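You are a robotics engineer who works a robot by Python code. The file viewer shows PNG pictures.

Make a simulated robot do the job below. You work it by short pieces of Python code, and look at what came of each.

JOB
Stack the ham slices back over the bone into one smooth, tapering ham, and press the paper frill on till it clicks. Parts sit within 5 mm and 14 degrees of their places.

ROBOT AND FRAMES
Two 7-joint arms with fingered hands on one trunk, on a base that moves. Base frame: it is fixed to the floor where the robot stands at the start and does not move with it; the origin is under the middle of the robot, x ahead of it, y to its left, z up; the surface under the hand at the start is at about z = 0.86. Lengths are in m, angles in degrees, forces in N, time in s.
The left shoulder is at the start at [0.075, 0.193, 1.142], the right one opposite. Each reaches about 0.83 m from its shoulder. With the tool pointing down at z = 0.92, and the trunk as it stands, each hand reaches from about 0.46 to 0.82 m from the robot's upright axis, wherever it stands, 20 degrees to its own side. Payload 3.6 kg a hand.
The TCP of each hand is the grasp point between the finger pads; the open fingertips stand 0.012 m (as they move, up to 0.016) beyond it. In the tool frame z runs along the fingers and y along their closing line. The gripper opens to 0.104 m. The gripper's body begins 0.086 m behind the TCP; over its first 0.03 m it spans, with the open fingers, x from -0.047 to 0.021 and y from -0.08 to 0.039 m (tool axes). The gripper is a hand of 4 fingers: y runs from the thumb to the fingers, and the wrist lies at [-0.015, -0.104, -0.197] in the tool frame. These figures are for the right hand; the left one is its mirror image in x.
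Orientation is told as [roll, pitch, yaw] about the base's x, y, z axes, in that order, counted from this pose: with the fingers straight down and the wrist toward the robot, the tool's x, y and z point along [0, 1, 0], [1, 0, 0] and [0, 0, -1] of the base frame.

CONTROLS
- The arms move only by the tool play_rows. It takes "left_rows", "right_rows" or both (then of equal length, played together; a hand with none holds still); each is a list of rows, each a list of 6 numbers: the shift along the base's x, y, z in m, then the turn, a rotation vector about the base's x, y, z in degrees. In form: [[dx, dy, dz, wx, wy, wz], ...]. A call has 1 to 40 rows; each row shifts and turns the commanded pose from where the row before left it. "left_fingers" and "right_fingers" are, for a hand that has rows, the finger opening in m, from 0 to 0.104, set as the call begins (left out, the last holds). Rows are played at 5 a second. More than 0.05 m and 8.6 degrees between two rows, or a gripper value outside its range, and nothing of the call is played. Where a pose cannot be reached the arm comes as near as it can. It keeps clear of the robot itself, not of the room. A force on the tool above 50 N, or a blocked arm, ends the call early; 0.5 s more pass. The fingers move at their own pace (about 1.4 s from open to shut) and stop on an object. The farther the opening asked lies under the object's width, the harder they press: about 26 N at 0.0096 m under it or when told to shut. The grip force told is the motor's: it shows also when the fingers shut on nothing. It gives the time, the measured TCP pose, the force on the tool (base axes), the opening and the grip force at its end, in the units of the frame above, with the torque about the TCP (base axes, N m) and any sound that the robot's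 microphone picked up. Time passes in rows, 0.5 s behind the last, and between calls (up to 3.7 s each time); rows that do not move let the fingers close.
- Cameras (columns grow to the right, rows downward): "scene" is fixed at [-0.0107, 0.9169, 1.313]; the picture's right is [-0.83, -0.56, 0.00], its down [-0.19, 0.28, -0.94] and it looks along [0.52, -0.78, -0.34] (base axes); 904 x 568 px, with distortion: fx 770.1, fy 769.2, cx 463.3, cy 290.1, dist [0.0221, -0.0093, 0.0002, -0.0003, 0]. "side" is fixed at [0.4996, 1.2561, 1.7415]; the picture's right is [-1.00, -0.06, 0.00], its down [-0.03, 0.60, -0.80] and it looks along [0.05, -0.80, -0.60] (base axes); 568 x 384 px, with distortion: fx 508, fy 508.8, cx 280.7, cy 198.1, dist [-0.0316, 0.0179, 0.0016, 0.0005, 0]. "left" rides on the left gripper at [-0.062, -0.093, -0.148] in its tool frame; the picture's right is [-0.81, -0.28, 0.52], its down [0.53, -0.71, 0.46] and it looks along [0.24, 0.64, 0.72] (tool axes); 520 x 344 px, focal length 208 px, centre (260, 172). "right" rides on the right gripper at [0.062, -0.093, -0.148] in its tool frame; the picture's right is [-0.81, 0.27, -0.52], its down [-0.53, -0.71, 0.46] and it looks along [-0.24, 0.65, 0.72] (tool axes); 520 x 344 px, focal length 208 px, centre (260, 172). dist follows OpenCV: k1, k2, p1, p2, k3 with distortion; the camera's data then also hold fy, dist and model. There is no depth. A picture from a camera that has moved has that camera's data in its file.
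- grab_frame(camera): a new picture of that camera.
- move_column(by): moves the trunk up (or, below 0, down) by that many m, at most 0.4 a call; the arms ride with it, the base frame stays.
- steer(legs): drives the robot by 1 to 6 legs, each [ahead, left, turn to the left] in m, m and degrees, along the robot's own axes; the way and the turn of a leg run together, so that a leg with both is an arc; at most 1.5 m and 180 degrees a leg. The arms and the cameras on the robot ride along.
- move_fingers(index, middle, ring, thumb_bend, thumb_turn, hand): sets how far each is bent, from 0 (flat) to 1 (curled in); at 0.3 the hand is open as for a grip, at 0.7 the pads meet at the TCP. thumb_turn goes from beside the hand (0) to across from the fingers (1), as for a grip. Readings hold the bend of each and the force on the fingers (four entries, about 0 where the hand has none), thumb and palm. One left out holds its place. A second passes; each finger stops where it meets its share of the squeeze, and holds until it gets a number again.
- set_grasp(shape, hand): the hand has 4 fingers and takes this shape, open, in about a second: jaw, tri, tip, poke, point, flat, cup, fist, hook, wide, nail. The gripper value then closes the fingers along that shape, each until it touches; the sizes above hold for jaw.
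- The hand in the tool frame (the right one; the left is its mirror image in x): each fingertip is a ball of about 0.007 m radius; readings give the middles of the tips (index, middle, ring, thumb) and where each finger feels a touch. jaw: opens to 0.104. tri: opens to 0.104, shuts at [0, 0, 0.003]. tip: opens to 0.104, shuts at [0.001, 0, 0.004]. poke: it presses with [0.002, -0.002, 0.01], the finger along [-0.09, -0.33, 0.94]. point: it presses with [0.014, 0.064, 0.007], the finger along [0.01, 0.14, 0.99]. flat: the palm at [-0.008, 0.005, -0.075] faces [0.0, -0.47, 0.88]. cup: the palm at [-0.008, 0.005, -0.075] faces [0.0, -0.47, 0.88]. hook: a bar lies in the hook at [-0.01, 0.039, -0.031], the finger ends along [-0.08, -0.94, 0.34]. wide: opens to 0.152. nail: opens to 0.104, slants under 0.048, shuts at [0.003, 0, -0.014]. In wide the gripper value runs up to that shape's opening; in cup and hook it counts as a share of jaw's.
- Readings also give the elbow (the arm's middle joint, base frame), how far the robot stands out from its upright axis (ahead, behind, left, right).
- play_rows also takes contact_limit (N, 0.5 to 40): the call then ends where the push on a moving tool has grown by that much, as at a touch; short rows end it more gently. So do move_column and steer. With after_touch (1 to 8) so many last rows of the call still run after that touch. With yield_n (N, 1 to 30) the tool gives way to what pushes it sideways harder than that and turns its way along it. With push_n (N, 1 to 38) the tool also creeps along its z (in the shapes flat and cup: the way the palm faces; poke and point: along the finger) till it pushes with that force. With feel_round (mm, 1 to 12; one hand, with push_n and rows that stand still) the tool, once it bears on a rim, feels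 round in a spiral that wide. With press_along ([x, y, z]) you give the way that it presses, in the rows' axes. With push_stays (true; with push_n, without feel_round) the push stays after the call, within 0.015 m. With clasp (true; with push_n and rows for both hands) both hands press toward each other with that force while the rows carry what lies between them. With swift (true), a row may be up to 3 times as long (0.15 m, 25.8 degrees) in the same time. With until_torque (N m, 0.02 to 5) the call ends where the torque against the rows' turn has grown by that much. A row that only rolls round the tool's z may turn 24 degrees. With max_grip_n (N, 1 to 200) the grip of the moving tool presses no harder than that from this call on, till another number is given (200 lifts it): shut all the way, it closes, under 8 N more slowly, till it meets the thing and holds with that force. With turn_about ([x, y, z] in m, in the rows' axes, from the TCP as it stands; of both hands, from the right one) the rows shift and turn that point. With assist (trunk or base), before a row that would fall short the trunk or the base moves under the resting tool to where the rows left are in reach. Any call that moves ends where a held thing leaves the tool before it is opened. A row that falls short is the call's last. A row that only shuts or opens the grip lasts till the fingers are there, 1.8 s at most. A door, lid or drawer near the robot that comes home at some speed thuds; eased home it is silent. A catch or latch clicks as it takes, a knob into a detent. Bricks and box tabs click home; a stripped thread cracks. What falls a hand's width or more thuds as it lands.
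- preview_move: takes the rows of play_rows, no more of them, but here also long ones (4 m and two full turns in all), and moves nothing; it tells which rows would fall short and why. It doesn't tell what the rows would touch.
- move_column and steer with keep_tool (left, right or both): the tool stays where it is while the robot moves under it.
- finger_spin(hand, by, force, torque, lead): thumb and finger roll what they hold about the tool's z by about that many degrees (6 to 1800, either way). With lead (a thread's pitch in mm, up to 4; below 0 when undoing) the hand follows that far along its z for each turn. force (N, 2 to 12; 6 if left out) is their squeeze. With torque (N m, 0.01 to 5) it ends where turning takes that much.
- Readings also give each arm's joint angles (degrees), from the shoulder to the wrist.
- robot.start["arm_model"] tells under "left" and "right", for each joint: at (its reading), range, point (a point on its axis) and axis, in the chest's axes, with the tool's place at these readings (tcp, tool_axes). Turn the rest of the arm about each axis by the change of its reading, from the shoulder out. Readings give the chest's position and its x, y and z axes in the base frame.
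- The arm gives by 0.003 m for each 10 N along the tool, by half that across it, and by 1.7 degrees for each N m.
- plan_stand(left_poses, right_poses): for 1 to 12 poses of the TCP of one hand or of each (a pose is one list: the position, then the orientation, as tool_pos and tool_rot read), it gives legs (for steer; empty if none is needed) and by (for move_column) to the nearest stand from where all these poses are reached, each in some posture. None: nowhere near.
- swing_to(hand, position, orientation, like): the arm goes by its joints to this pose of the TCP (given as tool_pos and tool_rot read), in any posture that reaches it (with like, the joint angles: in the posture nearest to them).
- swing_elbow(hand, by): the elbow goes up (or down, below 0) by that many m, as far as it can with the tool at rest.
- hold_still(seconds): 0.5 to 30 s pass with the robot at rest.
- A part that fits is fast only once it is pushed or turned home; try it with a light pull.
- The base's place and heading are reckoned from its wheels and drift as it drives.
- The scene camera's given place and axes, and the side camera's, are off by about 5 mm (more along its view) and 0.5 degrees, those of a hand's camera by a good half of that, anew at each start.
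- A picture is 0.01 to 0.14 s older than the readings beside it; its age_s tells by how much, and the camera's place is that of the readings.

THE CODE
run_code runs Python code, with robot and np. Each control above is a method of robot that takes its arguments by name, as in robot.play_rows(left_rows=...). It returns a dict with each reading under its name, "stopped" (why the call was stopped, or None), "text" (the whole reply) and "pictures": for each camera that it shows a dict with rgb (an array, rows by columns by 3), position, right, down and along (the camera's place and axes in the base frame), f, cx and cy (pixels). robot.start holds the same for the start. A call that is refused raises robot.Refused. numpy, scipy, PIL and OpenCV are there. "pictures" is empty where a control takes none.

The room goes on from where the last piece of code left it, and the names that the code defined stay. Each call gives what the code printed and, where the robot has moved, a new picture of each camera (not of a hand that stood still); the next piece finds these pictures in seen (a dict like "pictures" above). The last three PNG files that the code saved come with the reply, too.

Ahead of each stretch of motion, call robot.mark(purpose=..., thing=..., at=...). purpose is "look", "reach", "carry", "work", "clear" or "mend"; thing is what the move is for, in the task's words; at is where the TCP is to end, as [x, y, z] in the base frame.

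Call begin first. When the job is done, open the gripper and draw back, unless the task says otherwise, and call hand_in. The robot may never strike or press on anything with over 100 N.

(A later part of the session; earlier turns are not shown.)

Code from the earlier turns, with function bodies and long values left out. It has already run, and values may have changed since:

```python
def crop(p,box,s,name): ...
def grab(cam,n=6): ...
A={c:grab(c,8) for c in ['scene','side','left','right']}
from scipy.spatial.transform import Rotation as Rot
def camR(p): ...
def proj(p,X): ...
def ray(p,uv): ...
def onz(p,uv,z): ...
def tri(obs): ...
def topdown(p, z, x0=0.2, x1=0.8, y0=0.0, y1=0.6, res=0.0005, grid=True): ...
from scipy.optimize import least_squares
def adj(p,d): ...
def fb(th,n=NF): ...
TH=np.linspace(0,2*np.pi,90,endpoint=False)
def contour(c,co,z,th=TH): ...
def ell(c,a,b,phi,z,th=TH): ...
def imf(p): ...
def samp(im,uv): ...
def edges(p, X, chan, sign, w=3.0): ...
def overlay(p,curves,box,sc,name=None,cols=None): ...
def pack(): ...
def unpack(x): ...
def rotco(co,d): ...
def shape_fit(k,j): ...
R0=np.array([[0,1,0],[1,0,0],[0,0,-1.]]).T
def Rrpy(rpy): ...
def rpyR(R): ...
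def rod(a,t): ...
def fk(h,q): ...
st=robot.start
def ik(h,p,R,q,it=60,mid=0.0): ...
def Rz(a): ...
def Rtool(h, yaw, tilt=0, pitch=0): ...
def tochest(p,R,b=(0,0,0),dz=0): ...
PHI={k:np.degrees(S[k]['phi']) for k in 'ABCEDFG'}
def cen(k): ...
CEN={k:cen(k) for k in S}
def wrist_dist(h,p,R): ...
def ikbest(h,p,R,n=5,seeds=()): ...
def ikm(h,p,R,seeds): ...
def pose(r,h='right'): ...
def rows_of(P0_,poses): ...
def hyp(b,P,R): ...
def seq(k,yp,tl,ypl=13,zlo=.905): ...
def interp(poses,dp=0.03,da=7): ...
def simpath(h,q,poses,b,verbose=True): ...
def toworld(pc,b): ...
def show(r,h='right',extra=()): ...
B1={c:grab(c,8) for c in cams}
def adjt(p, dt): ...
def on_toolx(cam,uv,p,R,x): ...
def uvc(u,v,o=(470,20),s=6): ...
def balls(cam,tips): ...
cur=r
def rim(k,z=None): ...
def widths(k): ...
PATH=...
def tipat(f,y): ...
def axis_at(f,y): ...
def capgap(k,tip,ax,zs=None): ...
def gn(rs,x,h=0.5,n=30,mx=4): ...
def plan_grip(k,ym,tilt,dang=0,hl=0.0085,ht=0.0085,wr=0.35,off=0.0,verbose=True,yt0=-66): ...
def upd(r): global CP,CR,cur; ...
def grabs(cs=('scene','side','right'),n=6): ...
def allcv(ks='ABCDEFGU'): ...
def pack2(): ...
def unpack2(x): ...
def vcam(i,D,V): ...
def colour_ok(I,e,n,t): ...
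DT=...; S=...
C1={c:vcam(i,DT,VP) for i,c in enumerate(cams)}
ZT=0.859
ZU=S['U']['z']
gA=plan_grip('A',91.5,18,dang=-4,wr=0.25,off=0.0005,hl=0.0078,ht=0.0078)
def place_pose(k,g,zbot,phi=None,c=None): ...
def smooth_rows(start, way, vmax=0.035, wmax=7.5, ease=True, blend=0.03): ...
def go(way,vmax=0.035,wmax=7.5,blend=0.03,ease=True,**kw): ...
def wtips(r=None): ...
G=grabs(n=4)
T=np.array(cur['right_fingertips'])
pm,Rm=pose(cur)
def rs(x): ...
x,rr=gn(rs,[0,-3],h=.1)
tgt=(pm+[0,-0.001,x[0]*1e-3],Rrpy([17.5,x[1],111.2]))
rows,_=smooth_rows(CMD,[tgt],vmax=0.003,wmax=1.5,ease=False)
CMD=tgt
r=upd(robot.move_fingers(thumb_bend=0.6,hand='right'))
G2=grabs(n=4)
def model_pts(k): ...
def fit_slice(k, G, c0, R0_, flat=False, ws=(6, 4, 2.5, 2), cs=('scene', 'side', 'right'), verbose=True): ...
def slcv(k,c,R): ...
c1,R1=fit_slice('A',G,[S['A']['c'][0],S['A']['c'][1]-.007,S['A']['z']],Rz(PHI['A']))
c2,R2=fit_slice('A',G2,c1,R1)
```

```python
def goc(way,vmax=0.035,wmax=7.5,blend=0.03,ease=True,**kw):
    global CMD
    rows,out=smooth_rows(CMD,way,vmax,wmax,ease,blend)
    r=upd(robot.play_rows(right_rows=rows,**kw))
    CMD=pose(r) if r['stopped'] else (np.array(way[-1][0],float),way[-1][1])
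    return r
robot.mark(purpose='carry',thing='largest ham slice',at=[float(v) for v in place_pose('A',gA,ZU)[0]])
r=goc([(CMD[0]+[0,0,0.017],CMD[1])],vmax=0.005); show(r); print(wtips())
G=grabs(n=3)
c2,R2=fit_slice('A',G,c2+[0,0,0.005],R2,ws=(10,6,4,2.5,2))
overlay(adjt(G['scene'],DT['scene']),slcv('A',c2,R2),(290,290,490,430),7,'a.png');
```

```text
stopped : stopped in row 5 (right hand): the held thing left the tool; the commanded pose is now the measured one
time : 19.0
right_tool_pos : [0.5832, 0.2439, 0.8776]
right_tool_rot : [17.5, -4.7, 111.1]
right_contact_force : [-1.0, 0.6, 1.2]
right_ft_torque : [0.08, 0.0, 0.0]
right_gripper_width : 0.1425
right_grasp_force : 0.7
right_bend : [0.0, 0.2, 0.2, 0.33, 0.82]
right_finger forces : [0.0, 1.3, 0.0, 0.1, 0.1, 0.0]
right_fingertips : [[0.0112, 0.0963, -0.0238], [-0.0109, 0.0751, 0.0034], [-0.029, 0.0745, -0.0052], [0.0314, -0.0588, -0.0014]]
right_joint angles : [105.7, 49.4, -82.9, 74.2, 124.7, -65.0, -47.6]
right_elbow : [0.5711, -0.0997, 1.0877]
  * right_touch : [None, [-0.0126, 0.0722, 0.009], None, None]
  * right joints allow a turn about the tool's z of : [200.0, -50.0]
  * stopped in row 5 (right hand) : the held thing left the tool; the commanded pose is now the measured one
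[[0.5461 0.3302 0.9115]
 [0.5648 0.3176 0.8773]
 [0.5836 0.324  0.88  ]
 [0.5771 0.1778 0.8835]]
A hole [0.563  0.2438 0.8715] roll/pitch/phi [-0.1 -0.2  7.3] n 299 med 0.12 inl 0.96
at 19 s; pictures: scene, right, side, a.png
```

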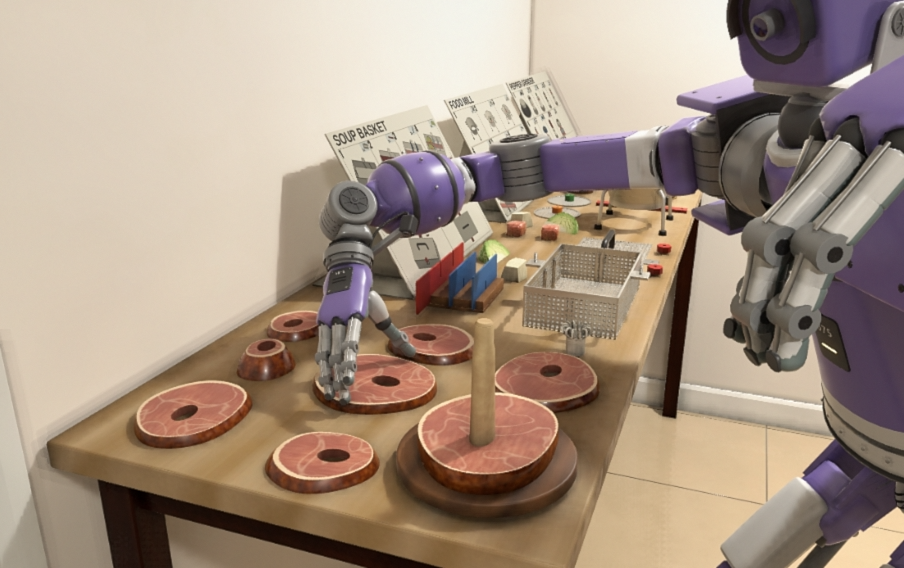

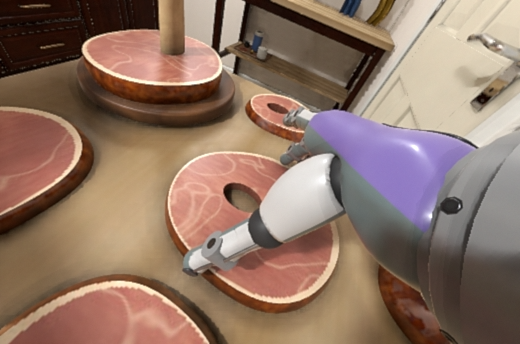

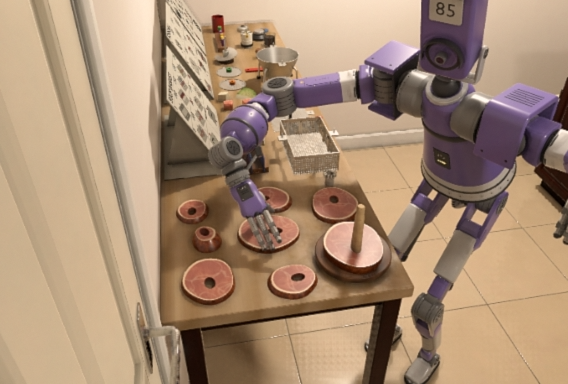

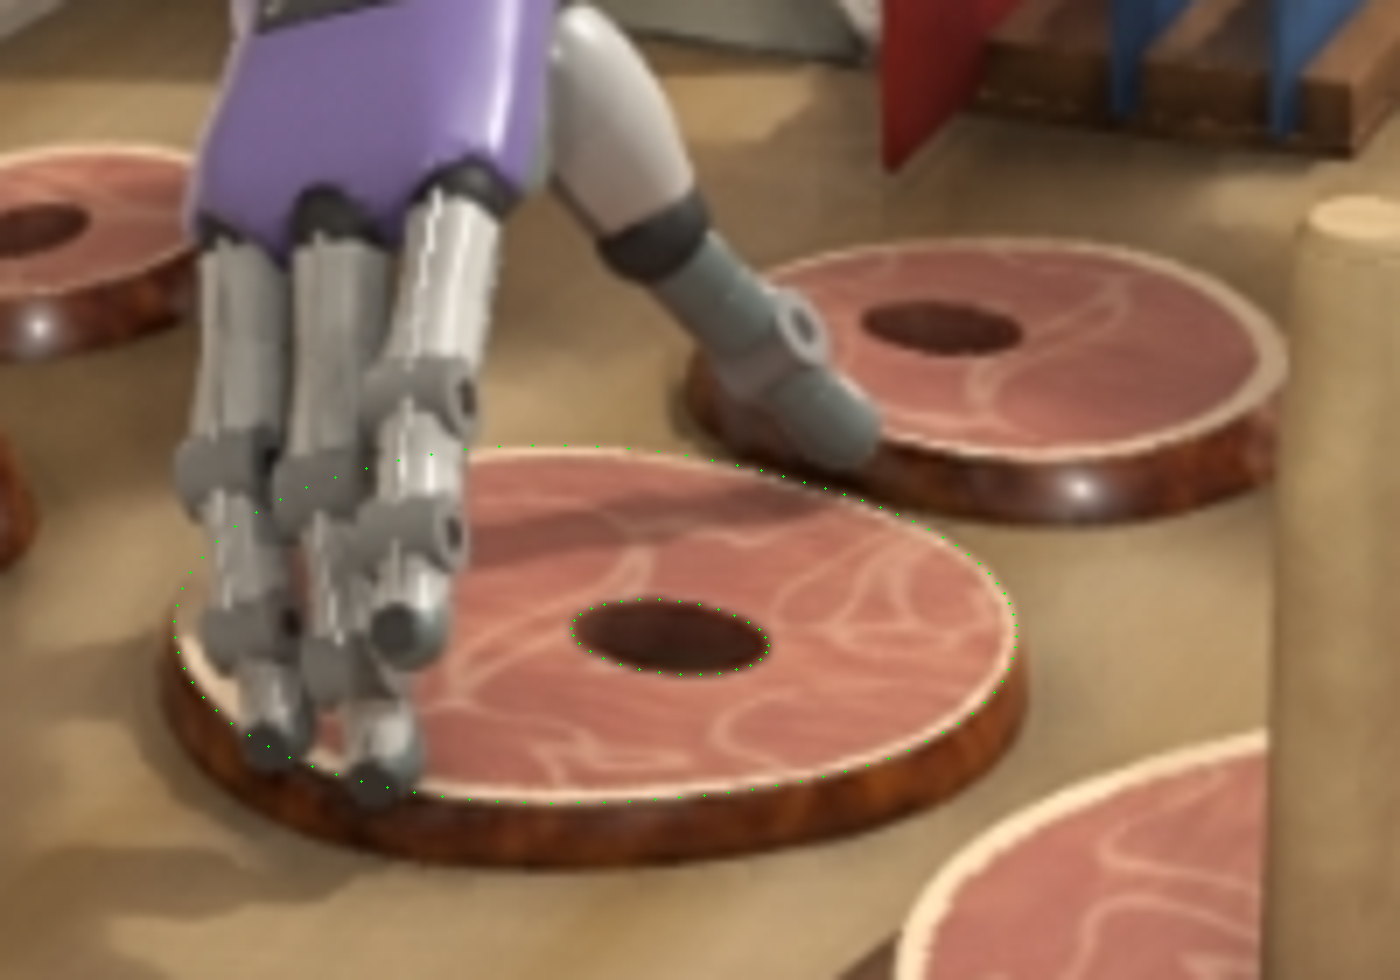

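```python
GA=G
def ipdir(Gx,rpy,p,usc,urt,tip,touch):
    R=Rrpy(rpy); X,e=tri([(adjt(Gx['scene'],DT['scene']),uvc(*usc,(290,290),7)),(adjt(Gx['right'],DT['right']),uvc(*urt,(140,90),5))])
    X=R.T@(X-p); print('cap',X*1e3,e); return X
X=ipdir(G2,[17.7,-4.5,110.9],np.array([0.5821,0.2425,0.8656]),(797,385),(382,822),None,None)
tip=np.array([0.025,-0.066,-0.0033]); tc=np.array([0.0221,-0.0592,-0.0044])
ip=X-0.008*np.array([.96,0,-.27]); a=(tip-ip)/np.linalg.norm(tip-ip); d=tc-tip
print('axis',a,'len',np.linalg.norm(tip-ip),'axial',d@a,'perp',np.linalg.norm(d-(d@a)*a))
aw=Rrpy([17.7,-4.5,110.9])@a; print('world axis',aw,'splay',np.degrees(np.arctan2(-aw[1],-aw[2])))
crop(B1['scene'],(620,130,700,200),16,'a.png')
crop(A['scene'],(425,120,485,205),14,'b.png')
crop(B1['scene'],(480,130,560,205),16,'c.png')
```

```text
cap [ 27.8696 -58.3852 -23.2861] [array([-0.6, -0. ]), array([-1.5, -0.1])]
axis [ 0.2409 -0.3813  0.8925] len 0.019972312346423757 axial -0.004272888296526254 perp 0.006132081669825425
world axis [-0.354  -0.4768 -0.8046] splay 30.650662228062124
at 19 s; pictures: a.png, b.png, c.png
```

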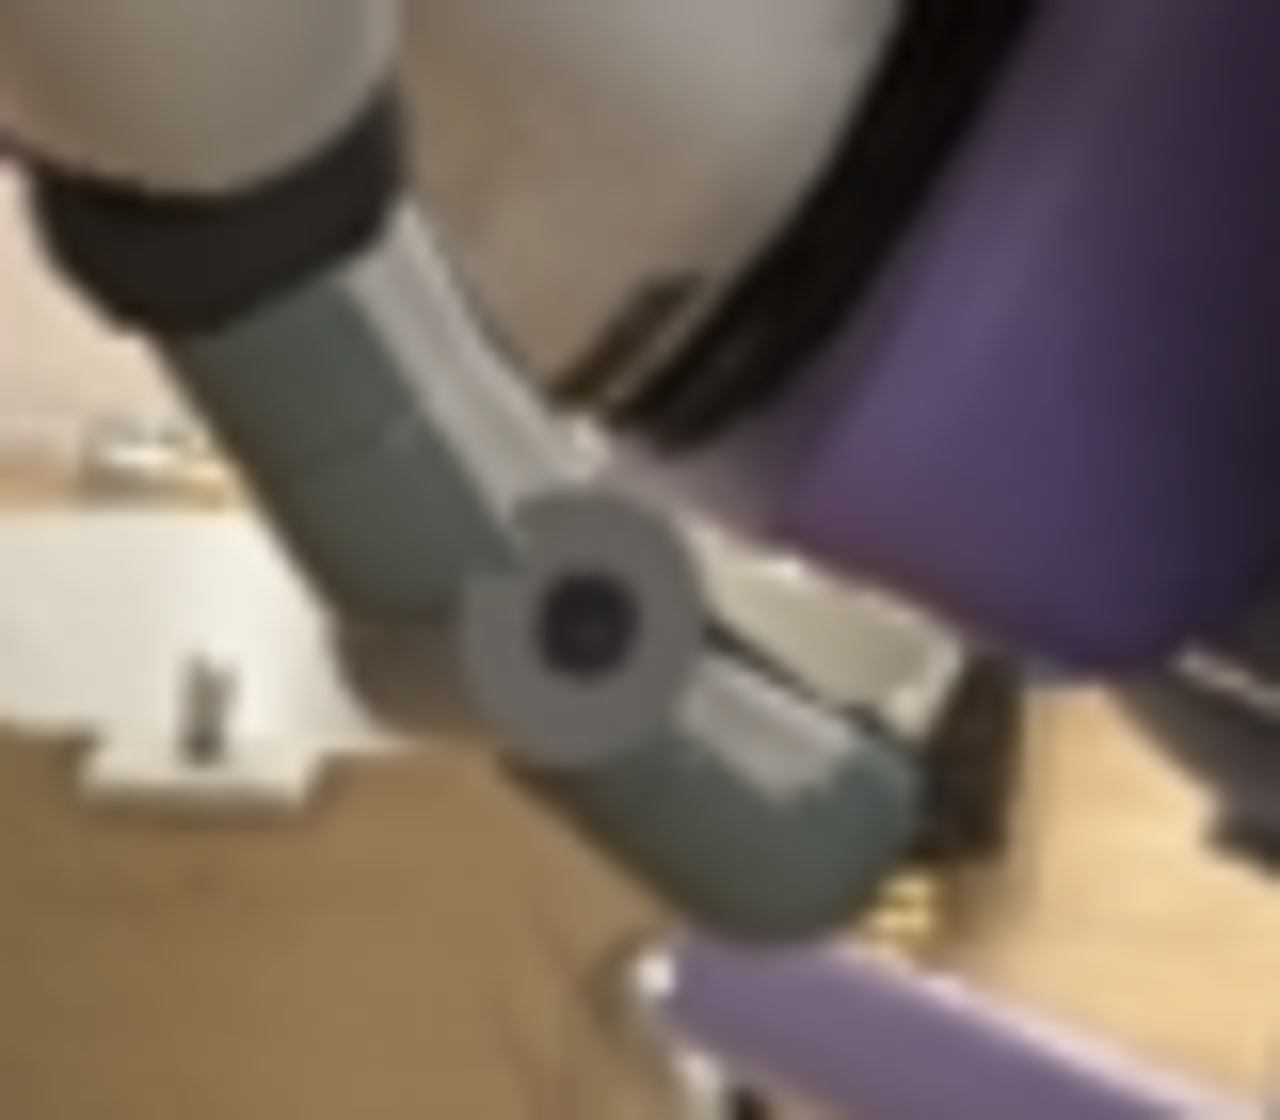

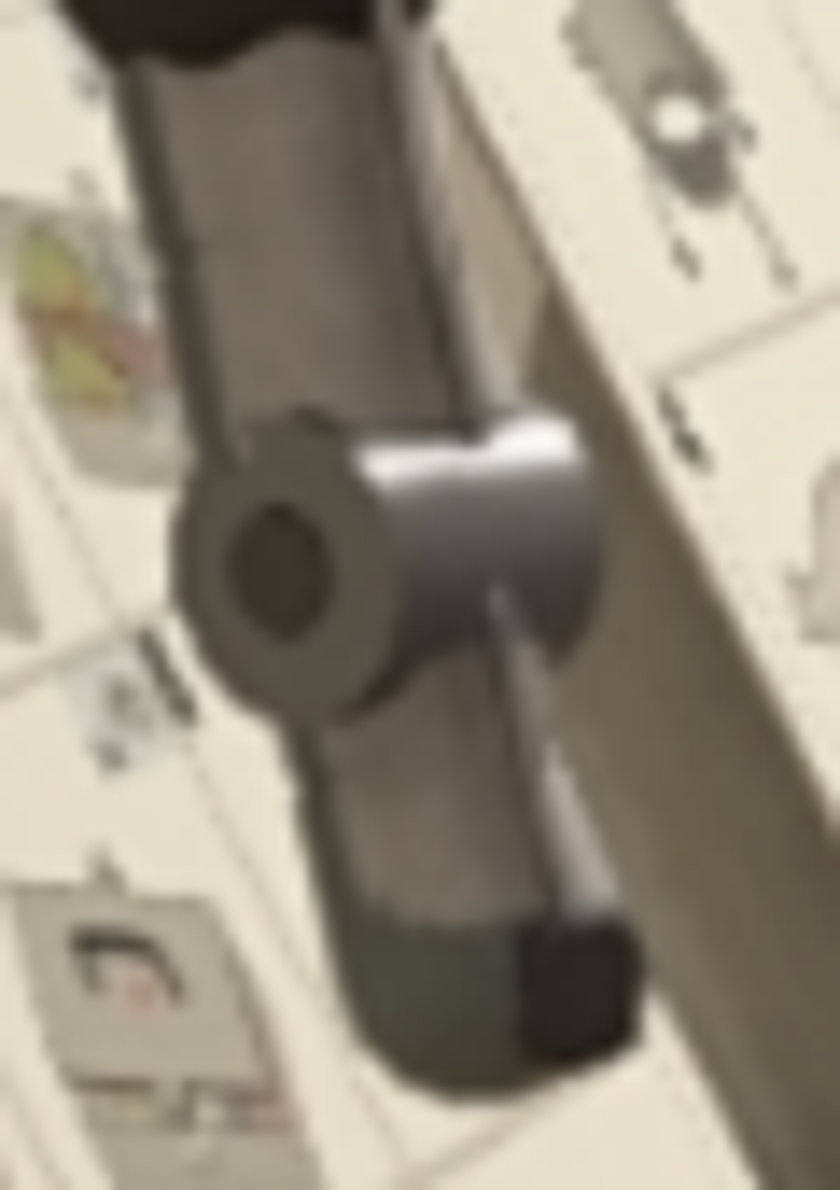

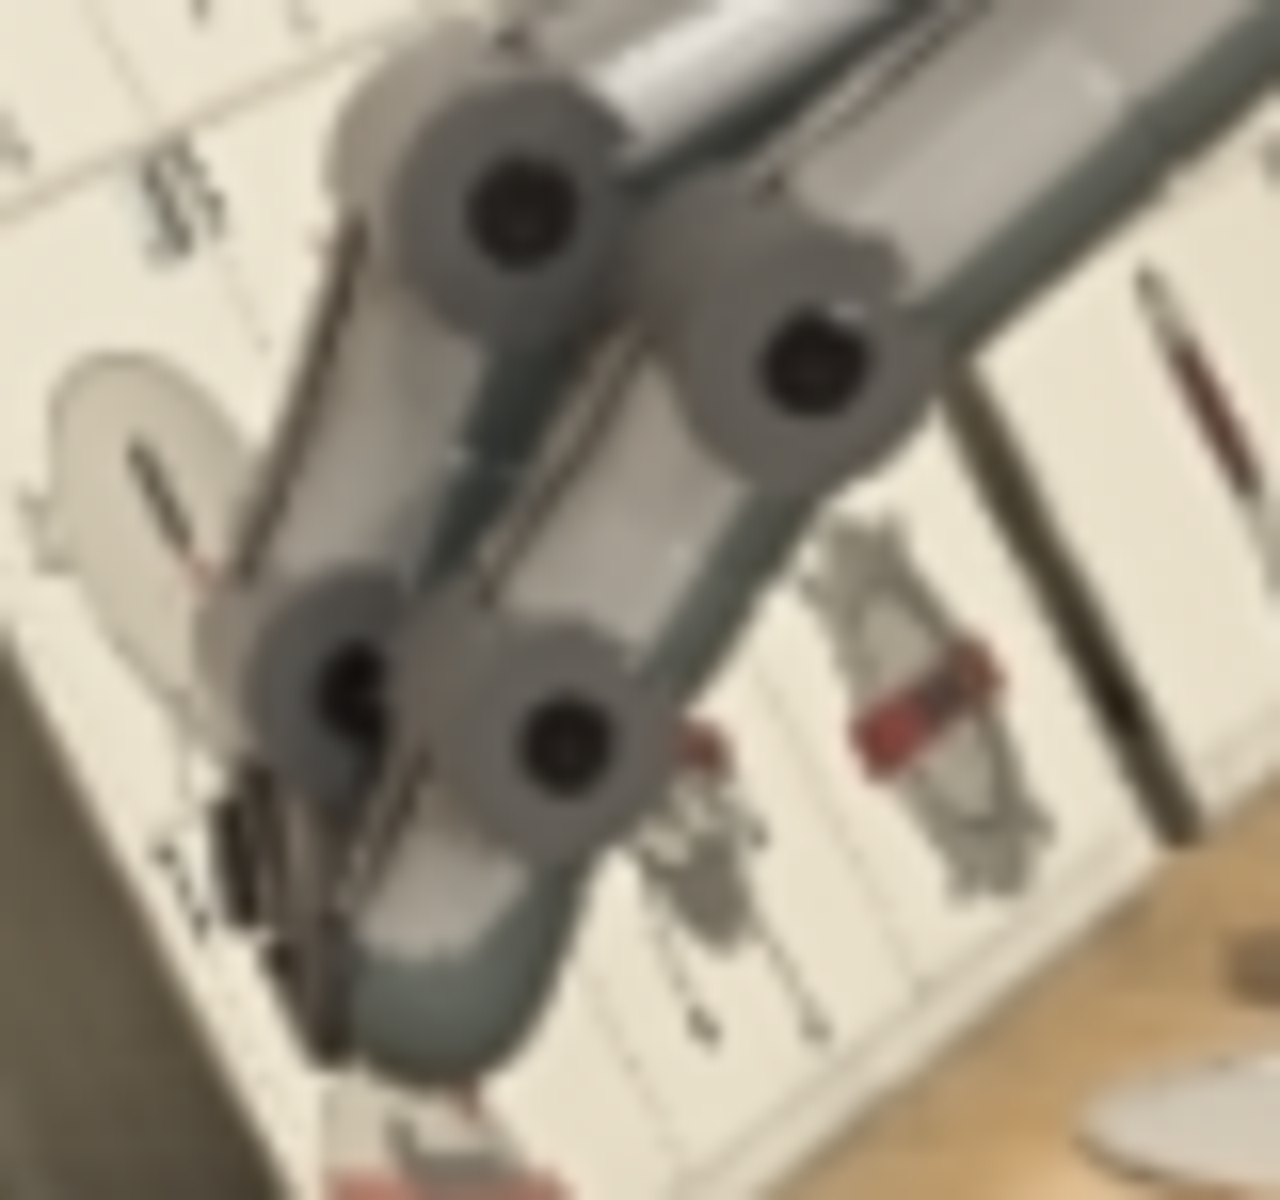

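```python
G=grabs(n=3)
overlay(adjt(G['scene'],DT['scene']),balls(C1['scene'],wtips()),(290,290,490,430),7,'a.png')
overlay(adjt(G['right'],DT['right']),balls(G['right'],wtips()),(140,90,380,330),5,'b.png')
p0,Rq=np.array([0.2992,0.2474,1.1451]),Rrpy([0.1,0,45.7])
for n,(u,v),x in [('tIP',(1135,942),.0298),('ttip',(1180,1078),.0268),('mDIP',(125,882),-.002),('mtip',(62,968),-.0103),('mPIP',(255,748),-.002),('iDIP',(226,888),.0195),('itip',(145,958),.0116)]:
    print(n,np.round(on_toolx(C1['scene'],uvc(u,v),p0,Rq,x)*1e3,1))
print(cur['text'])
```

```text
tIP [ 29.8 -57.6 -25.3]
ttip [ 26.8 -68.9  -2.6]
mDIP [ -2.   95.6 -33.7]
mtip [-10.3 103.5 -18.8]
mPIP [ -2.   75.4 -53.8]
iDIP [ 19.5  85.2 -36.6]
itip [ 11.6  95.5 -24.7]
time: 19.0
left_tool_pos: [0.0179, 0.5556, 1.1901]
left_tool_rot: [0.0, 0.0, 45.8]
left_contact_force: [0.7, 0.9, 0.0]
left_ft_torque: [0.01, -0.01, -0.01]
left_gripper_width: 0.1038
left_grasp_force: 0.1
left_shape: jaw
left_bend: [0.3, 0.3, 0.3, 0.3, 0.97]
left_finger forces: [0.1, 0.0, 0.1, 0.0, 0.0, 0.0]
left_fingertips: [[-0.0059, 0.0576, 0.0034], [0.0114, 0.0593, 0.0042], [0.0283, 0.0595, 0.0001], [0.0, -0.0584, 0.0023]]
left_joint angles: [28.7, 90.2, 53.0, 104.7, 93.9, -104.0, 15.3]
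left_elbow: [-0.2256, 0.3941, 1.1648]
right_tool_pos: [0.5832, 0.2439, 0.8776]
right_tool_rot: [17.5, -4.7, 111.1]
right_contact_force: [-1.0, 0.6, 1.2]
right_ft_torque: [0.08, 0.0, 0.0]
right_gripper_width: 0.1425
right_grasp_force: 0.7
right_shape: fingers
right_bend: [0.0, 0.2, 0.2, 0.33, 0.82]
right_finger forces: [0.0, 1.3, 0.0, 0.1, 0.1, 0.0]
right_fingertips: [[0.0112, 0.0963, -0.0238], [-0.0109, 0.0751, 0.0034], [-0.029, 0.0745, -0.0052], [0.0314, -0.0588, -0.0014]]
right_touch: [-, [-0.0126, 0.0722, 0.009], -, -]
right_joint angles: [105.7, 49.4, -82.9, 74.2, 124.7, -65.0, -47.6]
right_elbow: [0.5711, -0.0997, 1.0877]
right joints allow a turn about the tool's z of: [200.0, -50.0]
trunk travel left (down, up): [-0.374, 0.162]
robot x, y, heading: [0.0697, -0.0226, 46.1]
stands out: [0.623, 0.267, 0.567, 0.476]
chest position: [0.1123, 0.0162, 1.1502]
chest axes: [[0.6038, 0.6187, -0.5026], [-0.7157, 0.6984, -0.0001], [0.351, 0.3598, 0.8645]]
stopped in row 5 (right hand): the held thing left the tool; the commanded pose is now the measured one
at 19 s; pictures: a.png, b.png
```

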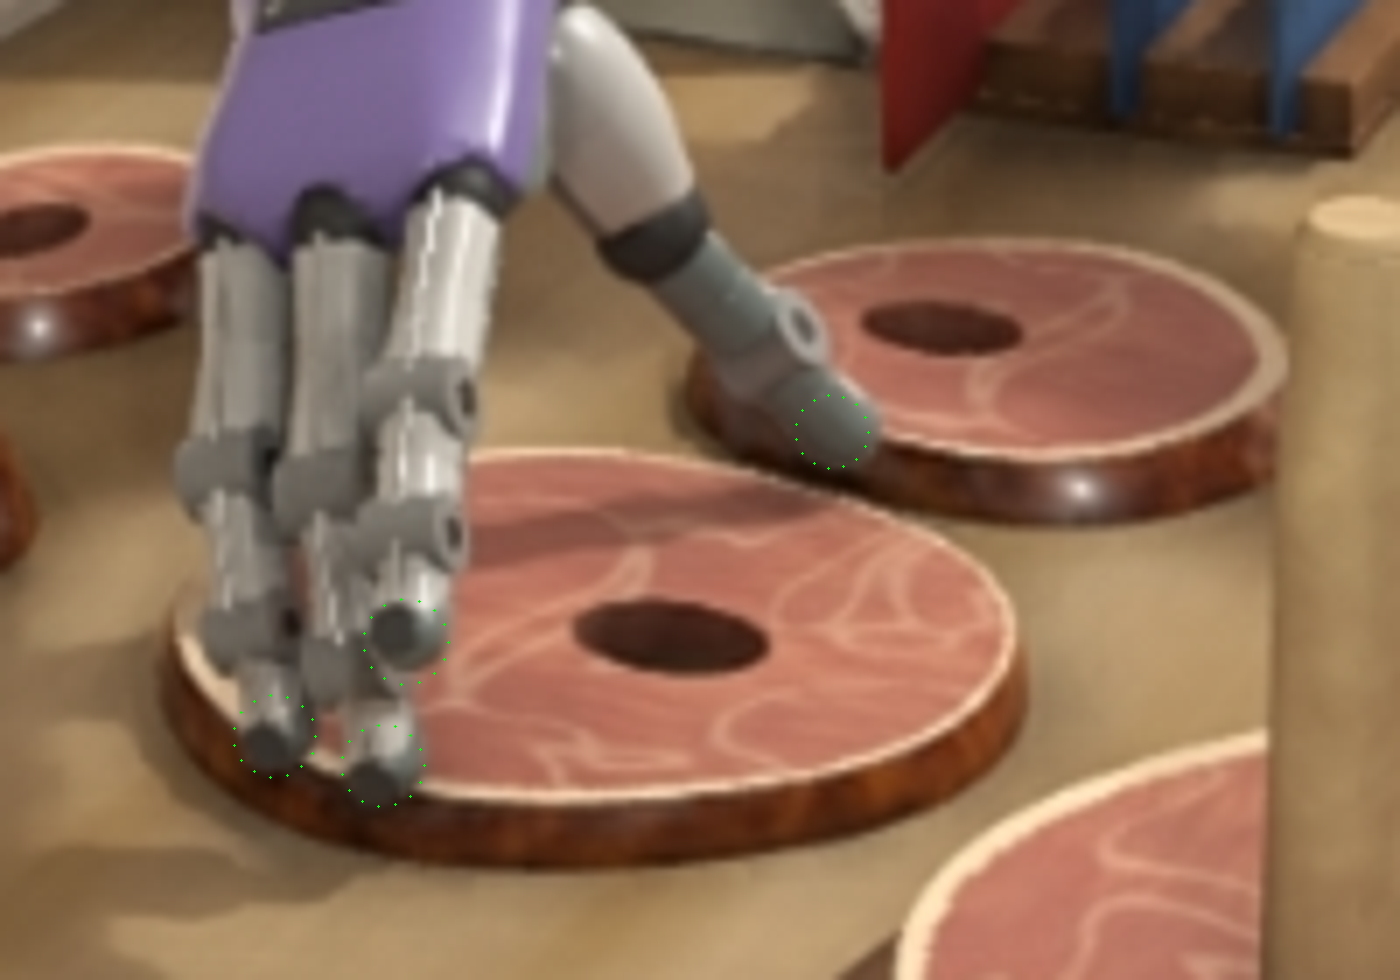

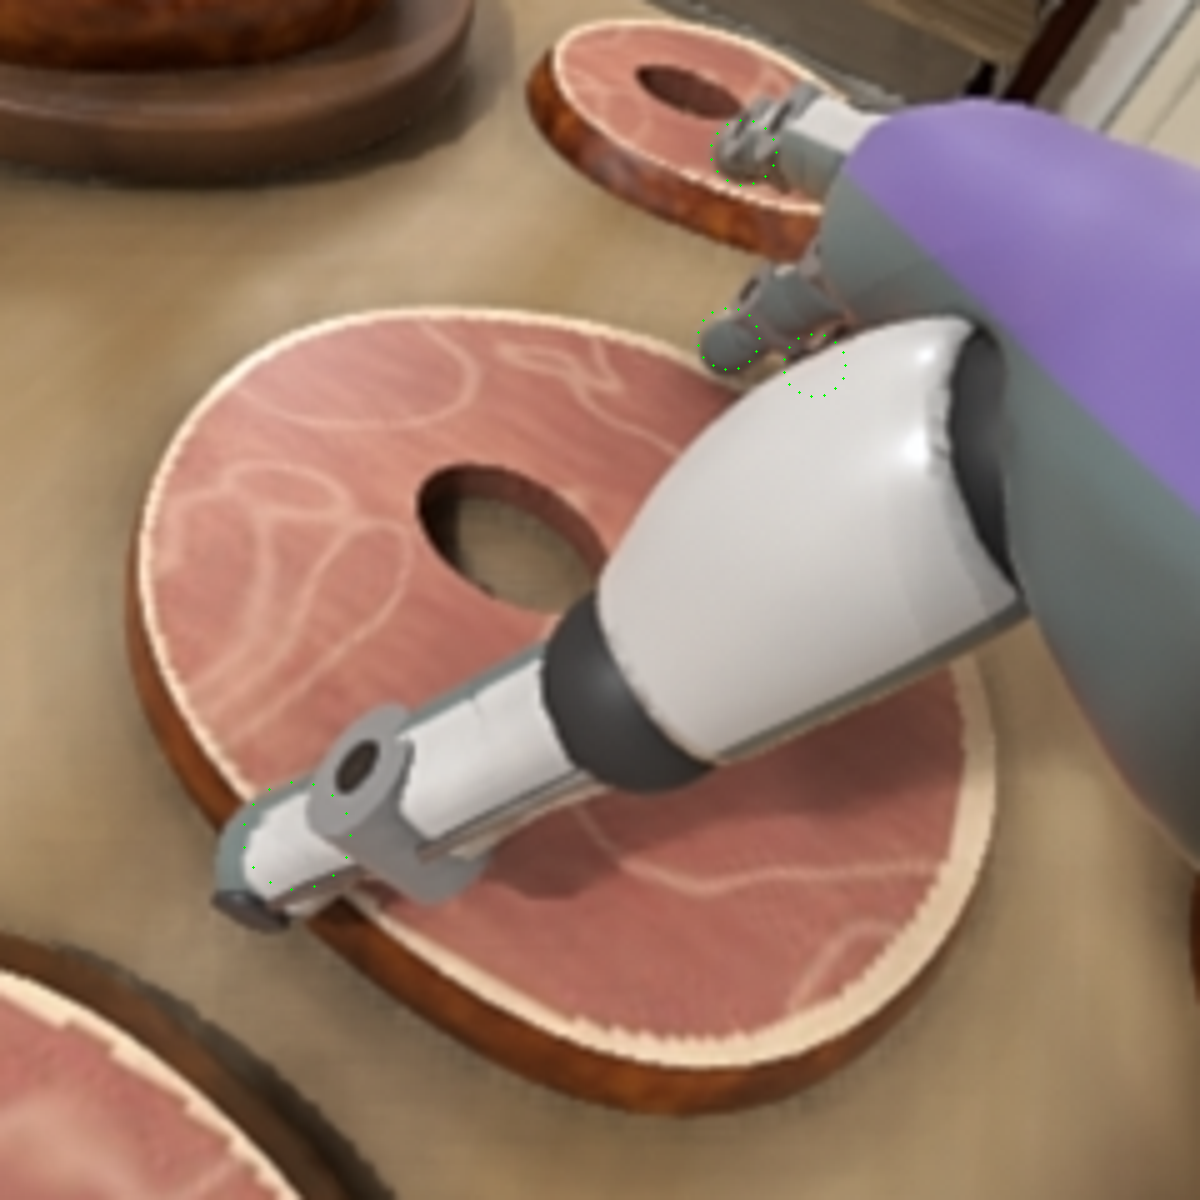

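```python
def setpose(k,c,R):
    ph=np.arctan2(R[1,0],R[0,0]); S[k]['co']=rotco(S[k]['co'],ph-S[k]['phi']); S[k]['phi']=ph; S[k]['c']=np.array(c[:2]); PHI[k]=np.degrees(ph); CEN[k]=cen(k)
setpose('A',c2,R2)
PATH['m']=np.array([[106,-10.1,-19.3],[87.9,-10.4,-4.7],[81,-10.8,0.5],[75.1,-10.9,3.4]])
PATH['r']=np.array([[97,-33.4,-24.2],[79.9,-30.5,-9.2],[74.5,-29,-5.5],[59,-28.1,-0.3]])
def plan2(k,ym,tilt,xt=29,dang=-4,hl=0.0072,ht=0.0070,wr=0.3,off=0.0,st_=(0.0085,0.0078,0.0078),zt=None):
    a=np.radians(PHI[k]+90+dang); g=np.array([np.cos(a),np.sin(a),0]); v=np.array([-g[1],g[0],0]); RM=rim(k)[:,:2]; c=np.array([*CEN[k],0])
    def sd(P):
        n=np.linalg.norm(RM-P[:2],axis=1); i=n.argmin(); return n[i]*(1 if np.linalg.norm(P[:2]-CEN[k])>np.linalg.norm(RM[i]-CEN[k]) else -1)
    def tp(f,y): return np.array([xt,y,np.interp(y,[-67.5,-60,-53,-45,-35],[-4,-1.5,0.3,1.3,1.5]) if zt is None else zt])*1e-3 if f=='t' else tipat(f,y)
    def build(x):
        R=Rz(PHI[k]+90+dang+x[3])@Rot.from_euler('x',tilt,degrees=True).as_matrix()@Rot.from_euler('y',x[4],degrees=True).as_matrix()@R0
        p=np.array([*CEN[k],ZT])+(x[0]*g+x[1]*v+[0,0,x[2]])*1e-3; ys={'t':x[5],'m':ym,'r':x[6]}
        return p,R,ys,{f:p+R@tp(f,y) for f,y in ys.items()}
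    def rs(x):
        p,R,ys,T=build(x); F=(1-wr)*T['m']+wr*T['r']
        return np.r_[[sd(T[f])-s for f,s in zip('tmr',st_)],T['t'][2]-ZT-ht,min(T['r'][2],T['m'][2])-ZT-hl,(F-c)@v+off,(T['t']-c)@v+off]*1e3
    x,rr=gn(rs,[-20,-4,4,17,0,-55,ym-6]); p,R,ys,T=build(x)
    print(k,'res',np.round(np.abs(rr).max(),2),'p',p,'rpy',rpyR(R),'span %.1f'%(np.linalg.norm(T['t']-T['m'])*1e3))
    for q in 'tmr': print(' ',q,'y %.1f'%ys[q],'tip',T[q],'h %.1f'%((T[q][2]-ZT)*1e3))
    hc=np.array([*S[k]['c'],ZT]); print('  bone in tool',[np.round(R.T@(hc+[0,0,hh]-p)*1e3,1).tolist() for hh in (0.07,0.085)])
    return p,R
gA=plan2('A',96,17,off=0.0005)
T=np.array(cur['right_fingertips']); print('open thumb',gA[0]+gA[1]@T[3],'gap to E',np.linalg.norm(rim('E')[:,:2]-(gA[0]+gA[1]@T[3])[:2],axis=1).min())
robot.mark(purpose='mend',thing='largest ham slice',at=[float(v) for v in gA[0]])
r=upd(robot.move_fingers(middle=0.0,ring=0.0,hand='right')); print(r['right_fingertips'],r['right_bend'])
CMD=pose(cur)
r=goc([(gA[0]+[0,0,0.012],gA[1]),gA],vmax=0.007,wmax=4,blend=0.004,contact_limit=4,max_grip_n=17); show(r); print(wtips())
```

```text
A res 0.0 p [0.5927 0.2291 0.8591] rpy [ 17.0038  -1.1915 111.3431] span 152.8
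  t y -51.3 tip [0.5854 0.171  0.866 ] h 7.0
  m y 96.0 tip [0.5698 0.323  0.8682] h 9.2
  r y 87.8 tip [0.5929 0.3233 0.8662] h 7.2
  bone in tool [[41.6, 26.0, -59.9], [46.0, 26.3, -74.2]]
open thumb [0.5866 0.1633 0.8684] gap to E 0.010476516048238273
[[0.0112, 0.0963, -0.0238], [-0.0112, 0.101, -0.0145], [-0.0321, 0.0969, -0.0229], [0.0299, -0.0585, -0.0021]] [0.0, 0.04, 0.01, 0.32, 0.84]
stopped : None
time : 22.1
right_tool_pos : [0.5919, 0.2299, 0.8581]
right_tool_rot : [17.1, -1.0, 111.4]
right_contact_force : [0.2, -0.7, 2.8]
right_ft_torque : [-0.13, -0.01, -0.02]
right_gripper_width : 0.1399
right_grasp_force : 0.9
right_bend : [0.0, 0.0, 0.01, 0.32, 0.79]
right_finger forces : [0.0, 0.0, 0.0, 0.1, 2.3, 0.0]
right_fingertips : [[0.0112, 0.0963, -0.0238], [-0.0117, 0.1065, -0.0184], [-0.0324, 0.0965, -0.0227], [0.0297, -0.056, -0.0002]]
right_joint angles : [105.2, 49.1, -83.9, 72.8, 122.0, -66.3, -47.8]
right_elbow : [0.5692, -0.0989, 1.0856]
  * right_touch : [None, None, None, [0.029, -0.058, 0.0059]]
  * right joints allow a turn about the tool's z of : [200.0, -50.0]
[[0.5535 0.3178 0.8858]
 [0.5686 0.3349 0.8741]
 [0.5918 0.3333 0.872 ]
 [0.586  0.1673 0.866 ]]
at 22 s; pictures: scene, right, side
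```

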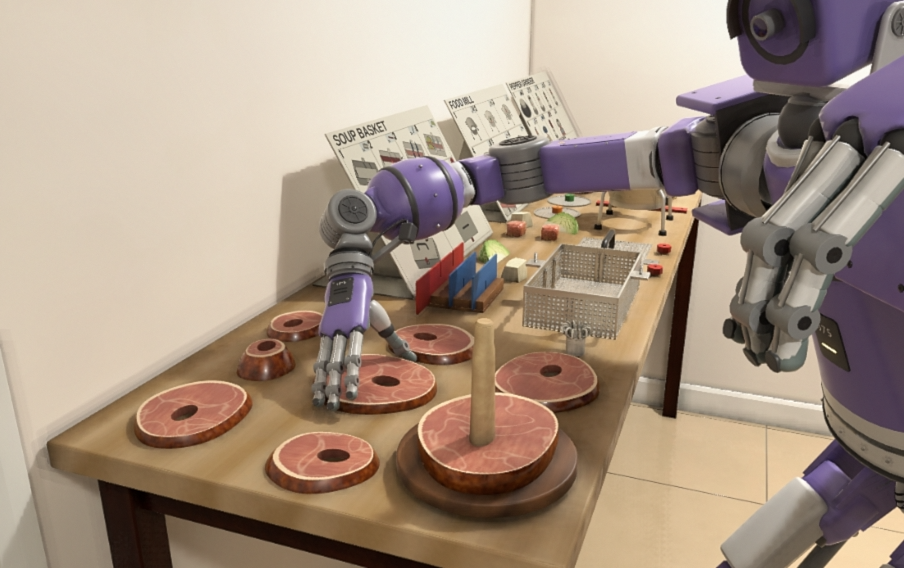

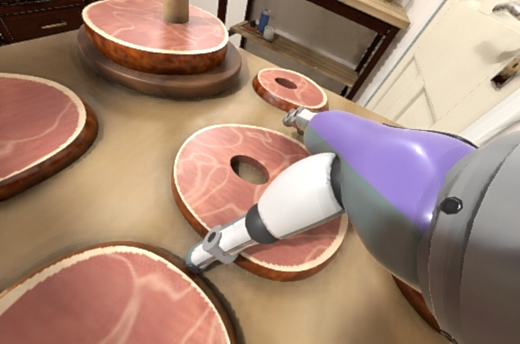

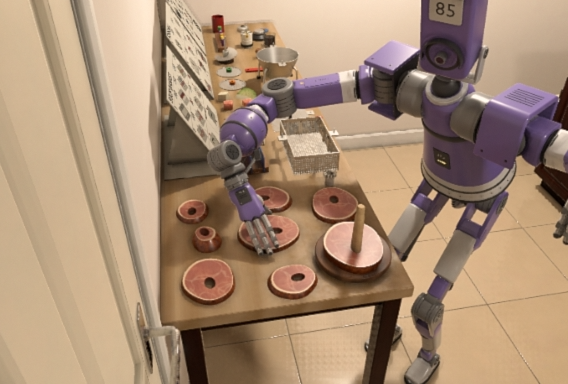

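```python
def brief(r):
    print('t',r['time'],r['stopped'],'pos',r['right_tool_pos'],r['right_tool_rot'],'F',r['right_contact_force'],'T',r['right_ft_torque'])
    print('  w',r['right_gripper_width'],'grip',r['right_grasp_force'],'bend',r['right_bend'],'ff',r['right_finger forces'])
    print('  tips',r['right_fingertips'],'\n  touch',r.get('right_touch'),'\n  z of tips',np.round(wtips(r)[:,2],4),'elbow',r['right_elbow'],'q',r['right_joint angles'])
    for k in r:
        if k not in st and k not in('right_touch','left_mean force') and 'joints allow' not in k: print('  *',k,':',r[k])
r=upd(robot.move_fingers(middle=0.07,ring=0.075,thumb_bend=0.40,hand='right')); brief(r)
r=upd(robot.move_fingers(middle=0.105,ring=0.115,thumb_bend=0.6,hand='right')); brief(r)
G=grabs(n=3)
c2,R2=fit_slice('A',G,c2,R2)
overlay(adjt(G['scene'],DT['scene']),slcv('A',c2,R2)+balls(C1['scene'],wtips()),(290,290,490,430),7,'a.png');
```

```text
t 23.1 None pos [0.592, 0.2303, 0.8597] [17.2, -0.6, 111.2] F [-1.9, 1.3, 5.1] T [-0.33, -0.03, -0.14]
  w 0.1421 grip 2.6 bend [0.0, 0.07, 0.07, 0.32, 0.85] ff [0.0, 0.3, 0.0, 0.0, 5.2, 0.1]
  tips [[0.0112, 0.0963, -0.0238], [-0.0115, 0.0965, -0.0109], [-0.0324, 0.0901, -0.0172], [0.024, -0.0592, 0.0014]] 
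  touch [None, None, None, [0.021, -0.0632, 0.0066]] 
  z of tips [0.8868 0.8677 0.8675 0.8648] elbow [0.5684, -0.0973, 1.0848] q [105.5, 49.0, -84.1, 72.8, 121.8, -66.6, -47.1]
  * right_mean force : [-1.64, 0.08, 4.43]
t 24.4 None pos [0.5927, 0.2331, 0.8602] [16.8, -1.6, 111.4] F [-0.2, 3.5, 4.3] T [0.11, 0.05, 0.04]
  w 0.1439 grip 2.3 bend [0.0, 0.1, 0.12, 0.32, 0.88] ff [0.0, 2.3, 0.4, 0.1, 2.3, 0.1]
  tips [[0.0112, 0.0963, -0.0238], [-0.0113, 0.0917, -0.0064], [-0.0308, 0.0841, -0.0118], [0.0251, -0.0608, -0.0008]] 
  touch [None, [-0.0103, 0.0866, -0.0058], [-0.0333, 0.0839, -0.0057], [0.0273, -0.0649, 0.0035]] 
  z of tips [0.8889 0.8656 0.8649 0.8665] elbow [0.5699, -0.0991, 1.083] q [105.1, 49.2, -83.6, 72.8, 122.3, -66.2, -48.1]
  * right_mean force : [-0.95, 1.71, 4.78]
A hole [0.5639 0.2408 0.8718] roll/pitch/phi [-0.2 -0.2  6. ] n 294 med 0.19 inl 0.95
at 24 s; pictures: scene, right, side, a.png
```

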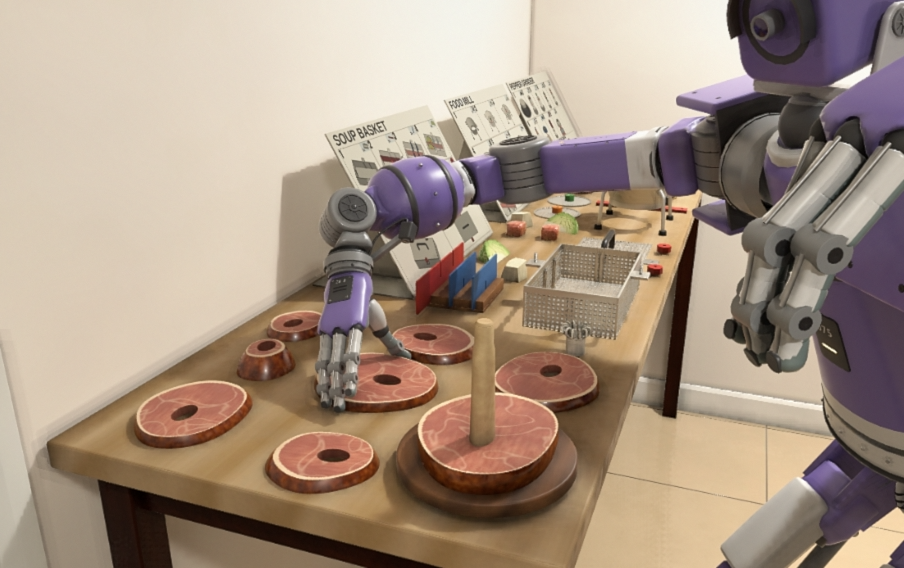

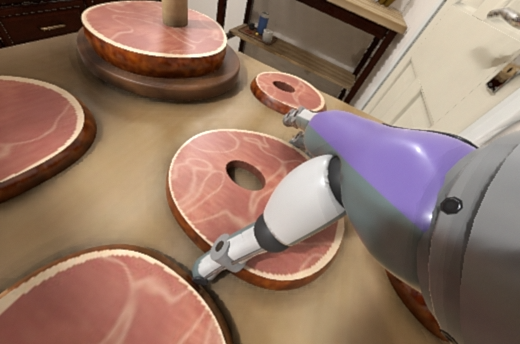

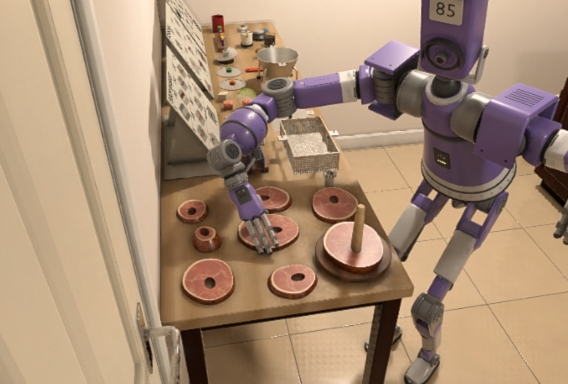

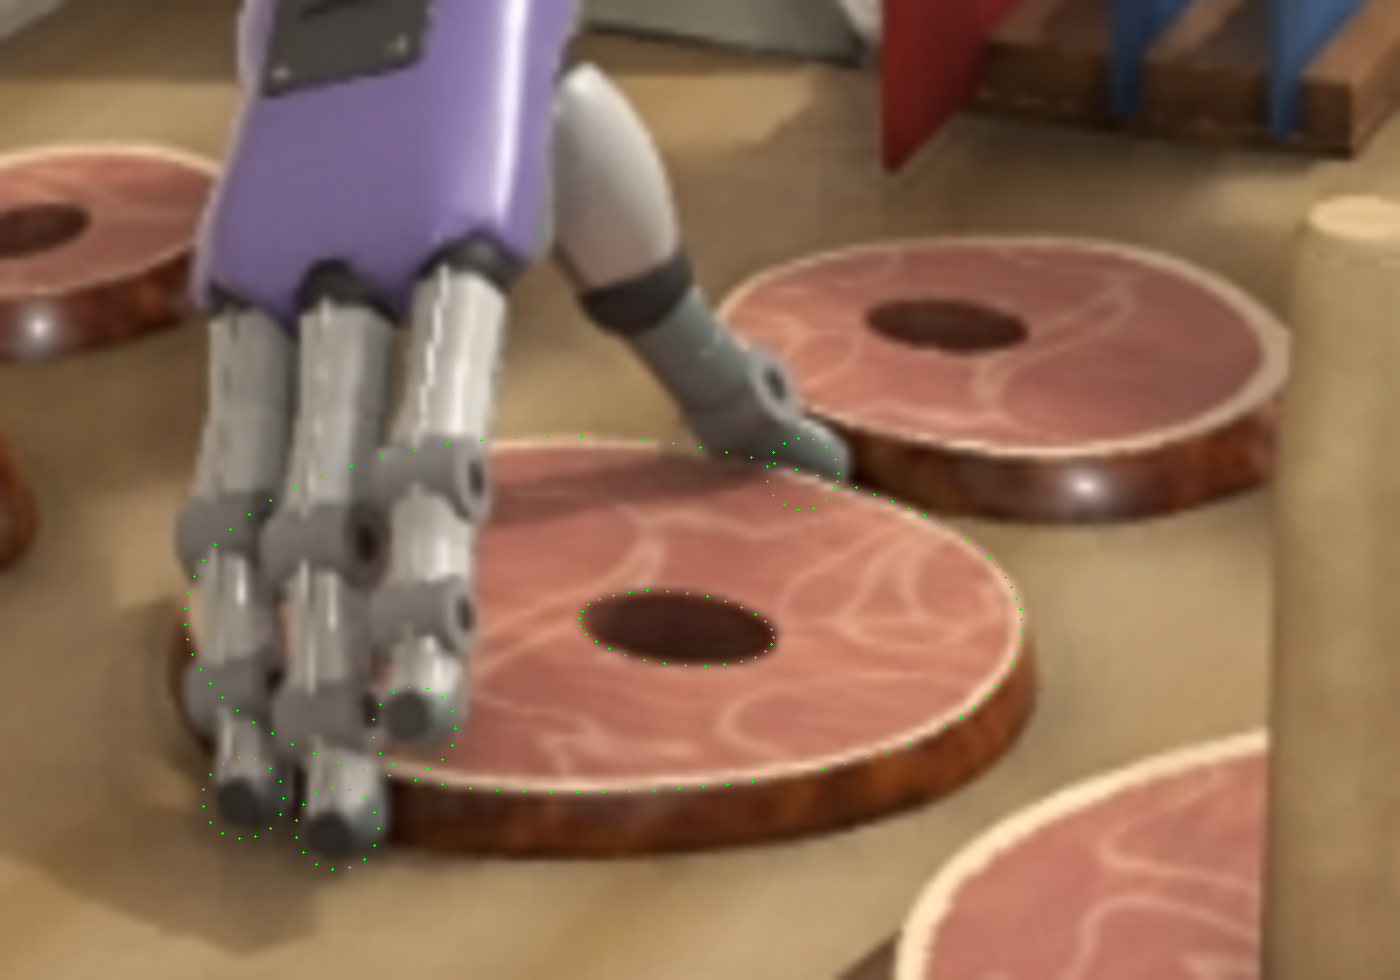

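```python
r=goc([(CMD[0]+[0,0.0005,0.0025],CMD[1])],vmax=0.002,ease=False); brief(r)
r=upd(robot.move_fingers(thumb_bend=0.6,hand='right')); brief(r)
G=grabs(n=3)
c2,R2=fit_slice('A',G,c2,R2)
overlay(adjt(G['scene'],DT['scene']),slcv('A',c2,R2)+balls(C1['scene'],wtips()),(290,290,490,430),7,'a.png');
overlay(adjt(G['right'],DT['right']),slcv('A',c2,R2)+balls(G['right'],wtips()),(140,90,380,330),5,'b.png');
```

```text
t 25.3 None pos [0.5919, 0.2311, 0.8632] [17.0, -1.2, 111.4] F [-0.7, -0.5, 3.5] T [-0.03, -0.02, 0.01]
  w 0.1448 grip 1.4 bend [0.0, 0.09, 0.11, 0.29, 0.86] ff [0.0, 0.1, 1.2, 0.0, 2.1, 0.0]
  tips [[0.0112, 0.0963, -0.0238], [-0.0112, 0.0932, -0.0082], [-0.0309, 0.0838, -0.0103], [0.02, -0.0614, -0.0001]] 
  touch [None, None, [-0.0316, 0.0846, -0.0062], [0.0179, -0.0618, 0.0056]] 
  z of tips [0.8912 0.8697 0.8658 0.8679] elbow [0.5733, -0.102, 1.0869] q [105.4, 49.1, -83.7, 72.8, 122.0, -66.5, -47.6]
t 26.2 None pos [0.5921, 0.231, 0.8632] [17.0, -1.1, 111.6] F [-0.4, -0.1, 3.8] T [-0.09, -0.07, 0.03]
  w 0.1433 grip 2.8 bend [0.0, 0.1, 0.11, 0.32, 0.91] ff [0.0, 2.6, 0.1, 0.0, 3.2, 0.1]
  tips [[0.0112, 0.0963, -0.0238], [-0.0116, 0.0918, -0.0068], [-0.031, 0.0859, -0.0112], [0.0195, -0.0605, 0.0003]] 
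  touch [None, [-0.01, 0.087, -0.0057], None, [0.0171, -0.0567, 0.0029]] 
  z of tips [0.8911 0.8681 0.8665 0.8675] elbow [0.5733, -0.102, 1.0869] q [105.5, 49.0, -83.8, 72.8, 121.9, -66.7, -47.5]
  * right_mean force : [-0.94, -0.41, 3.22]
A hole [0.5643 0.2409 0.8717] roll/pitch/phi [-0.3 -0.3  6.2] n 294 med 0.21 inl 0.93
at 26 s; pictures: scene, side, a.png, b.png
```

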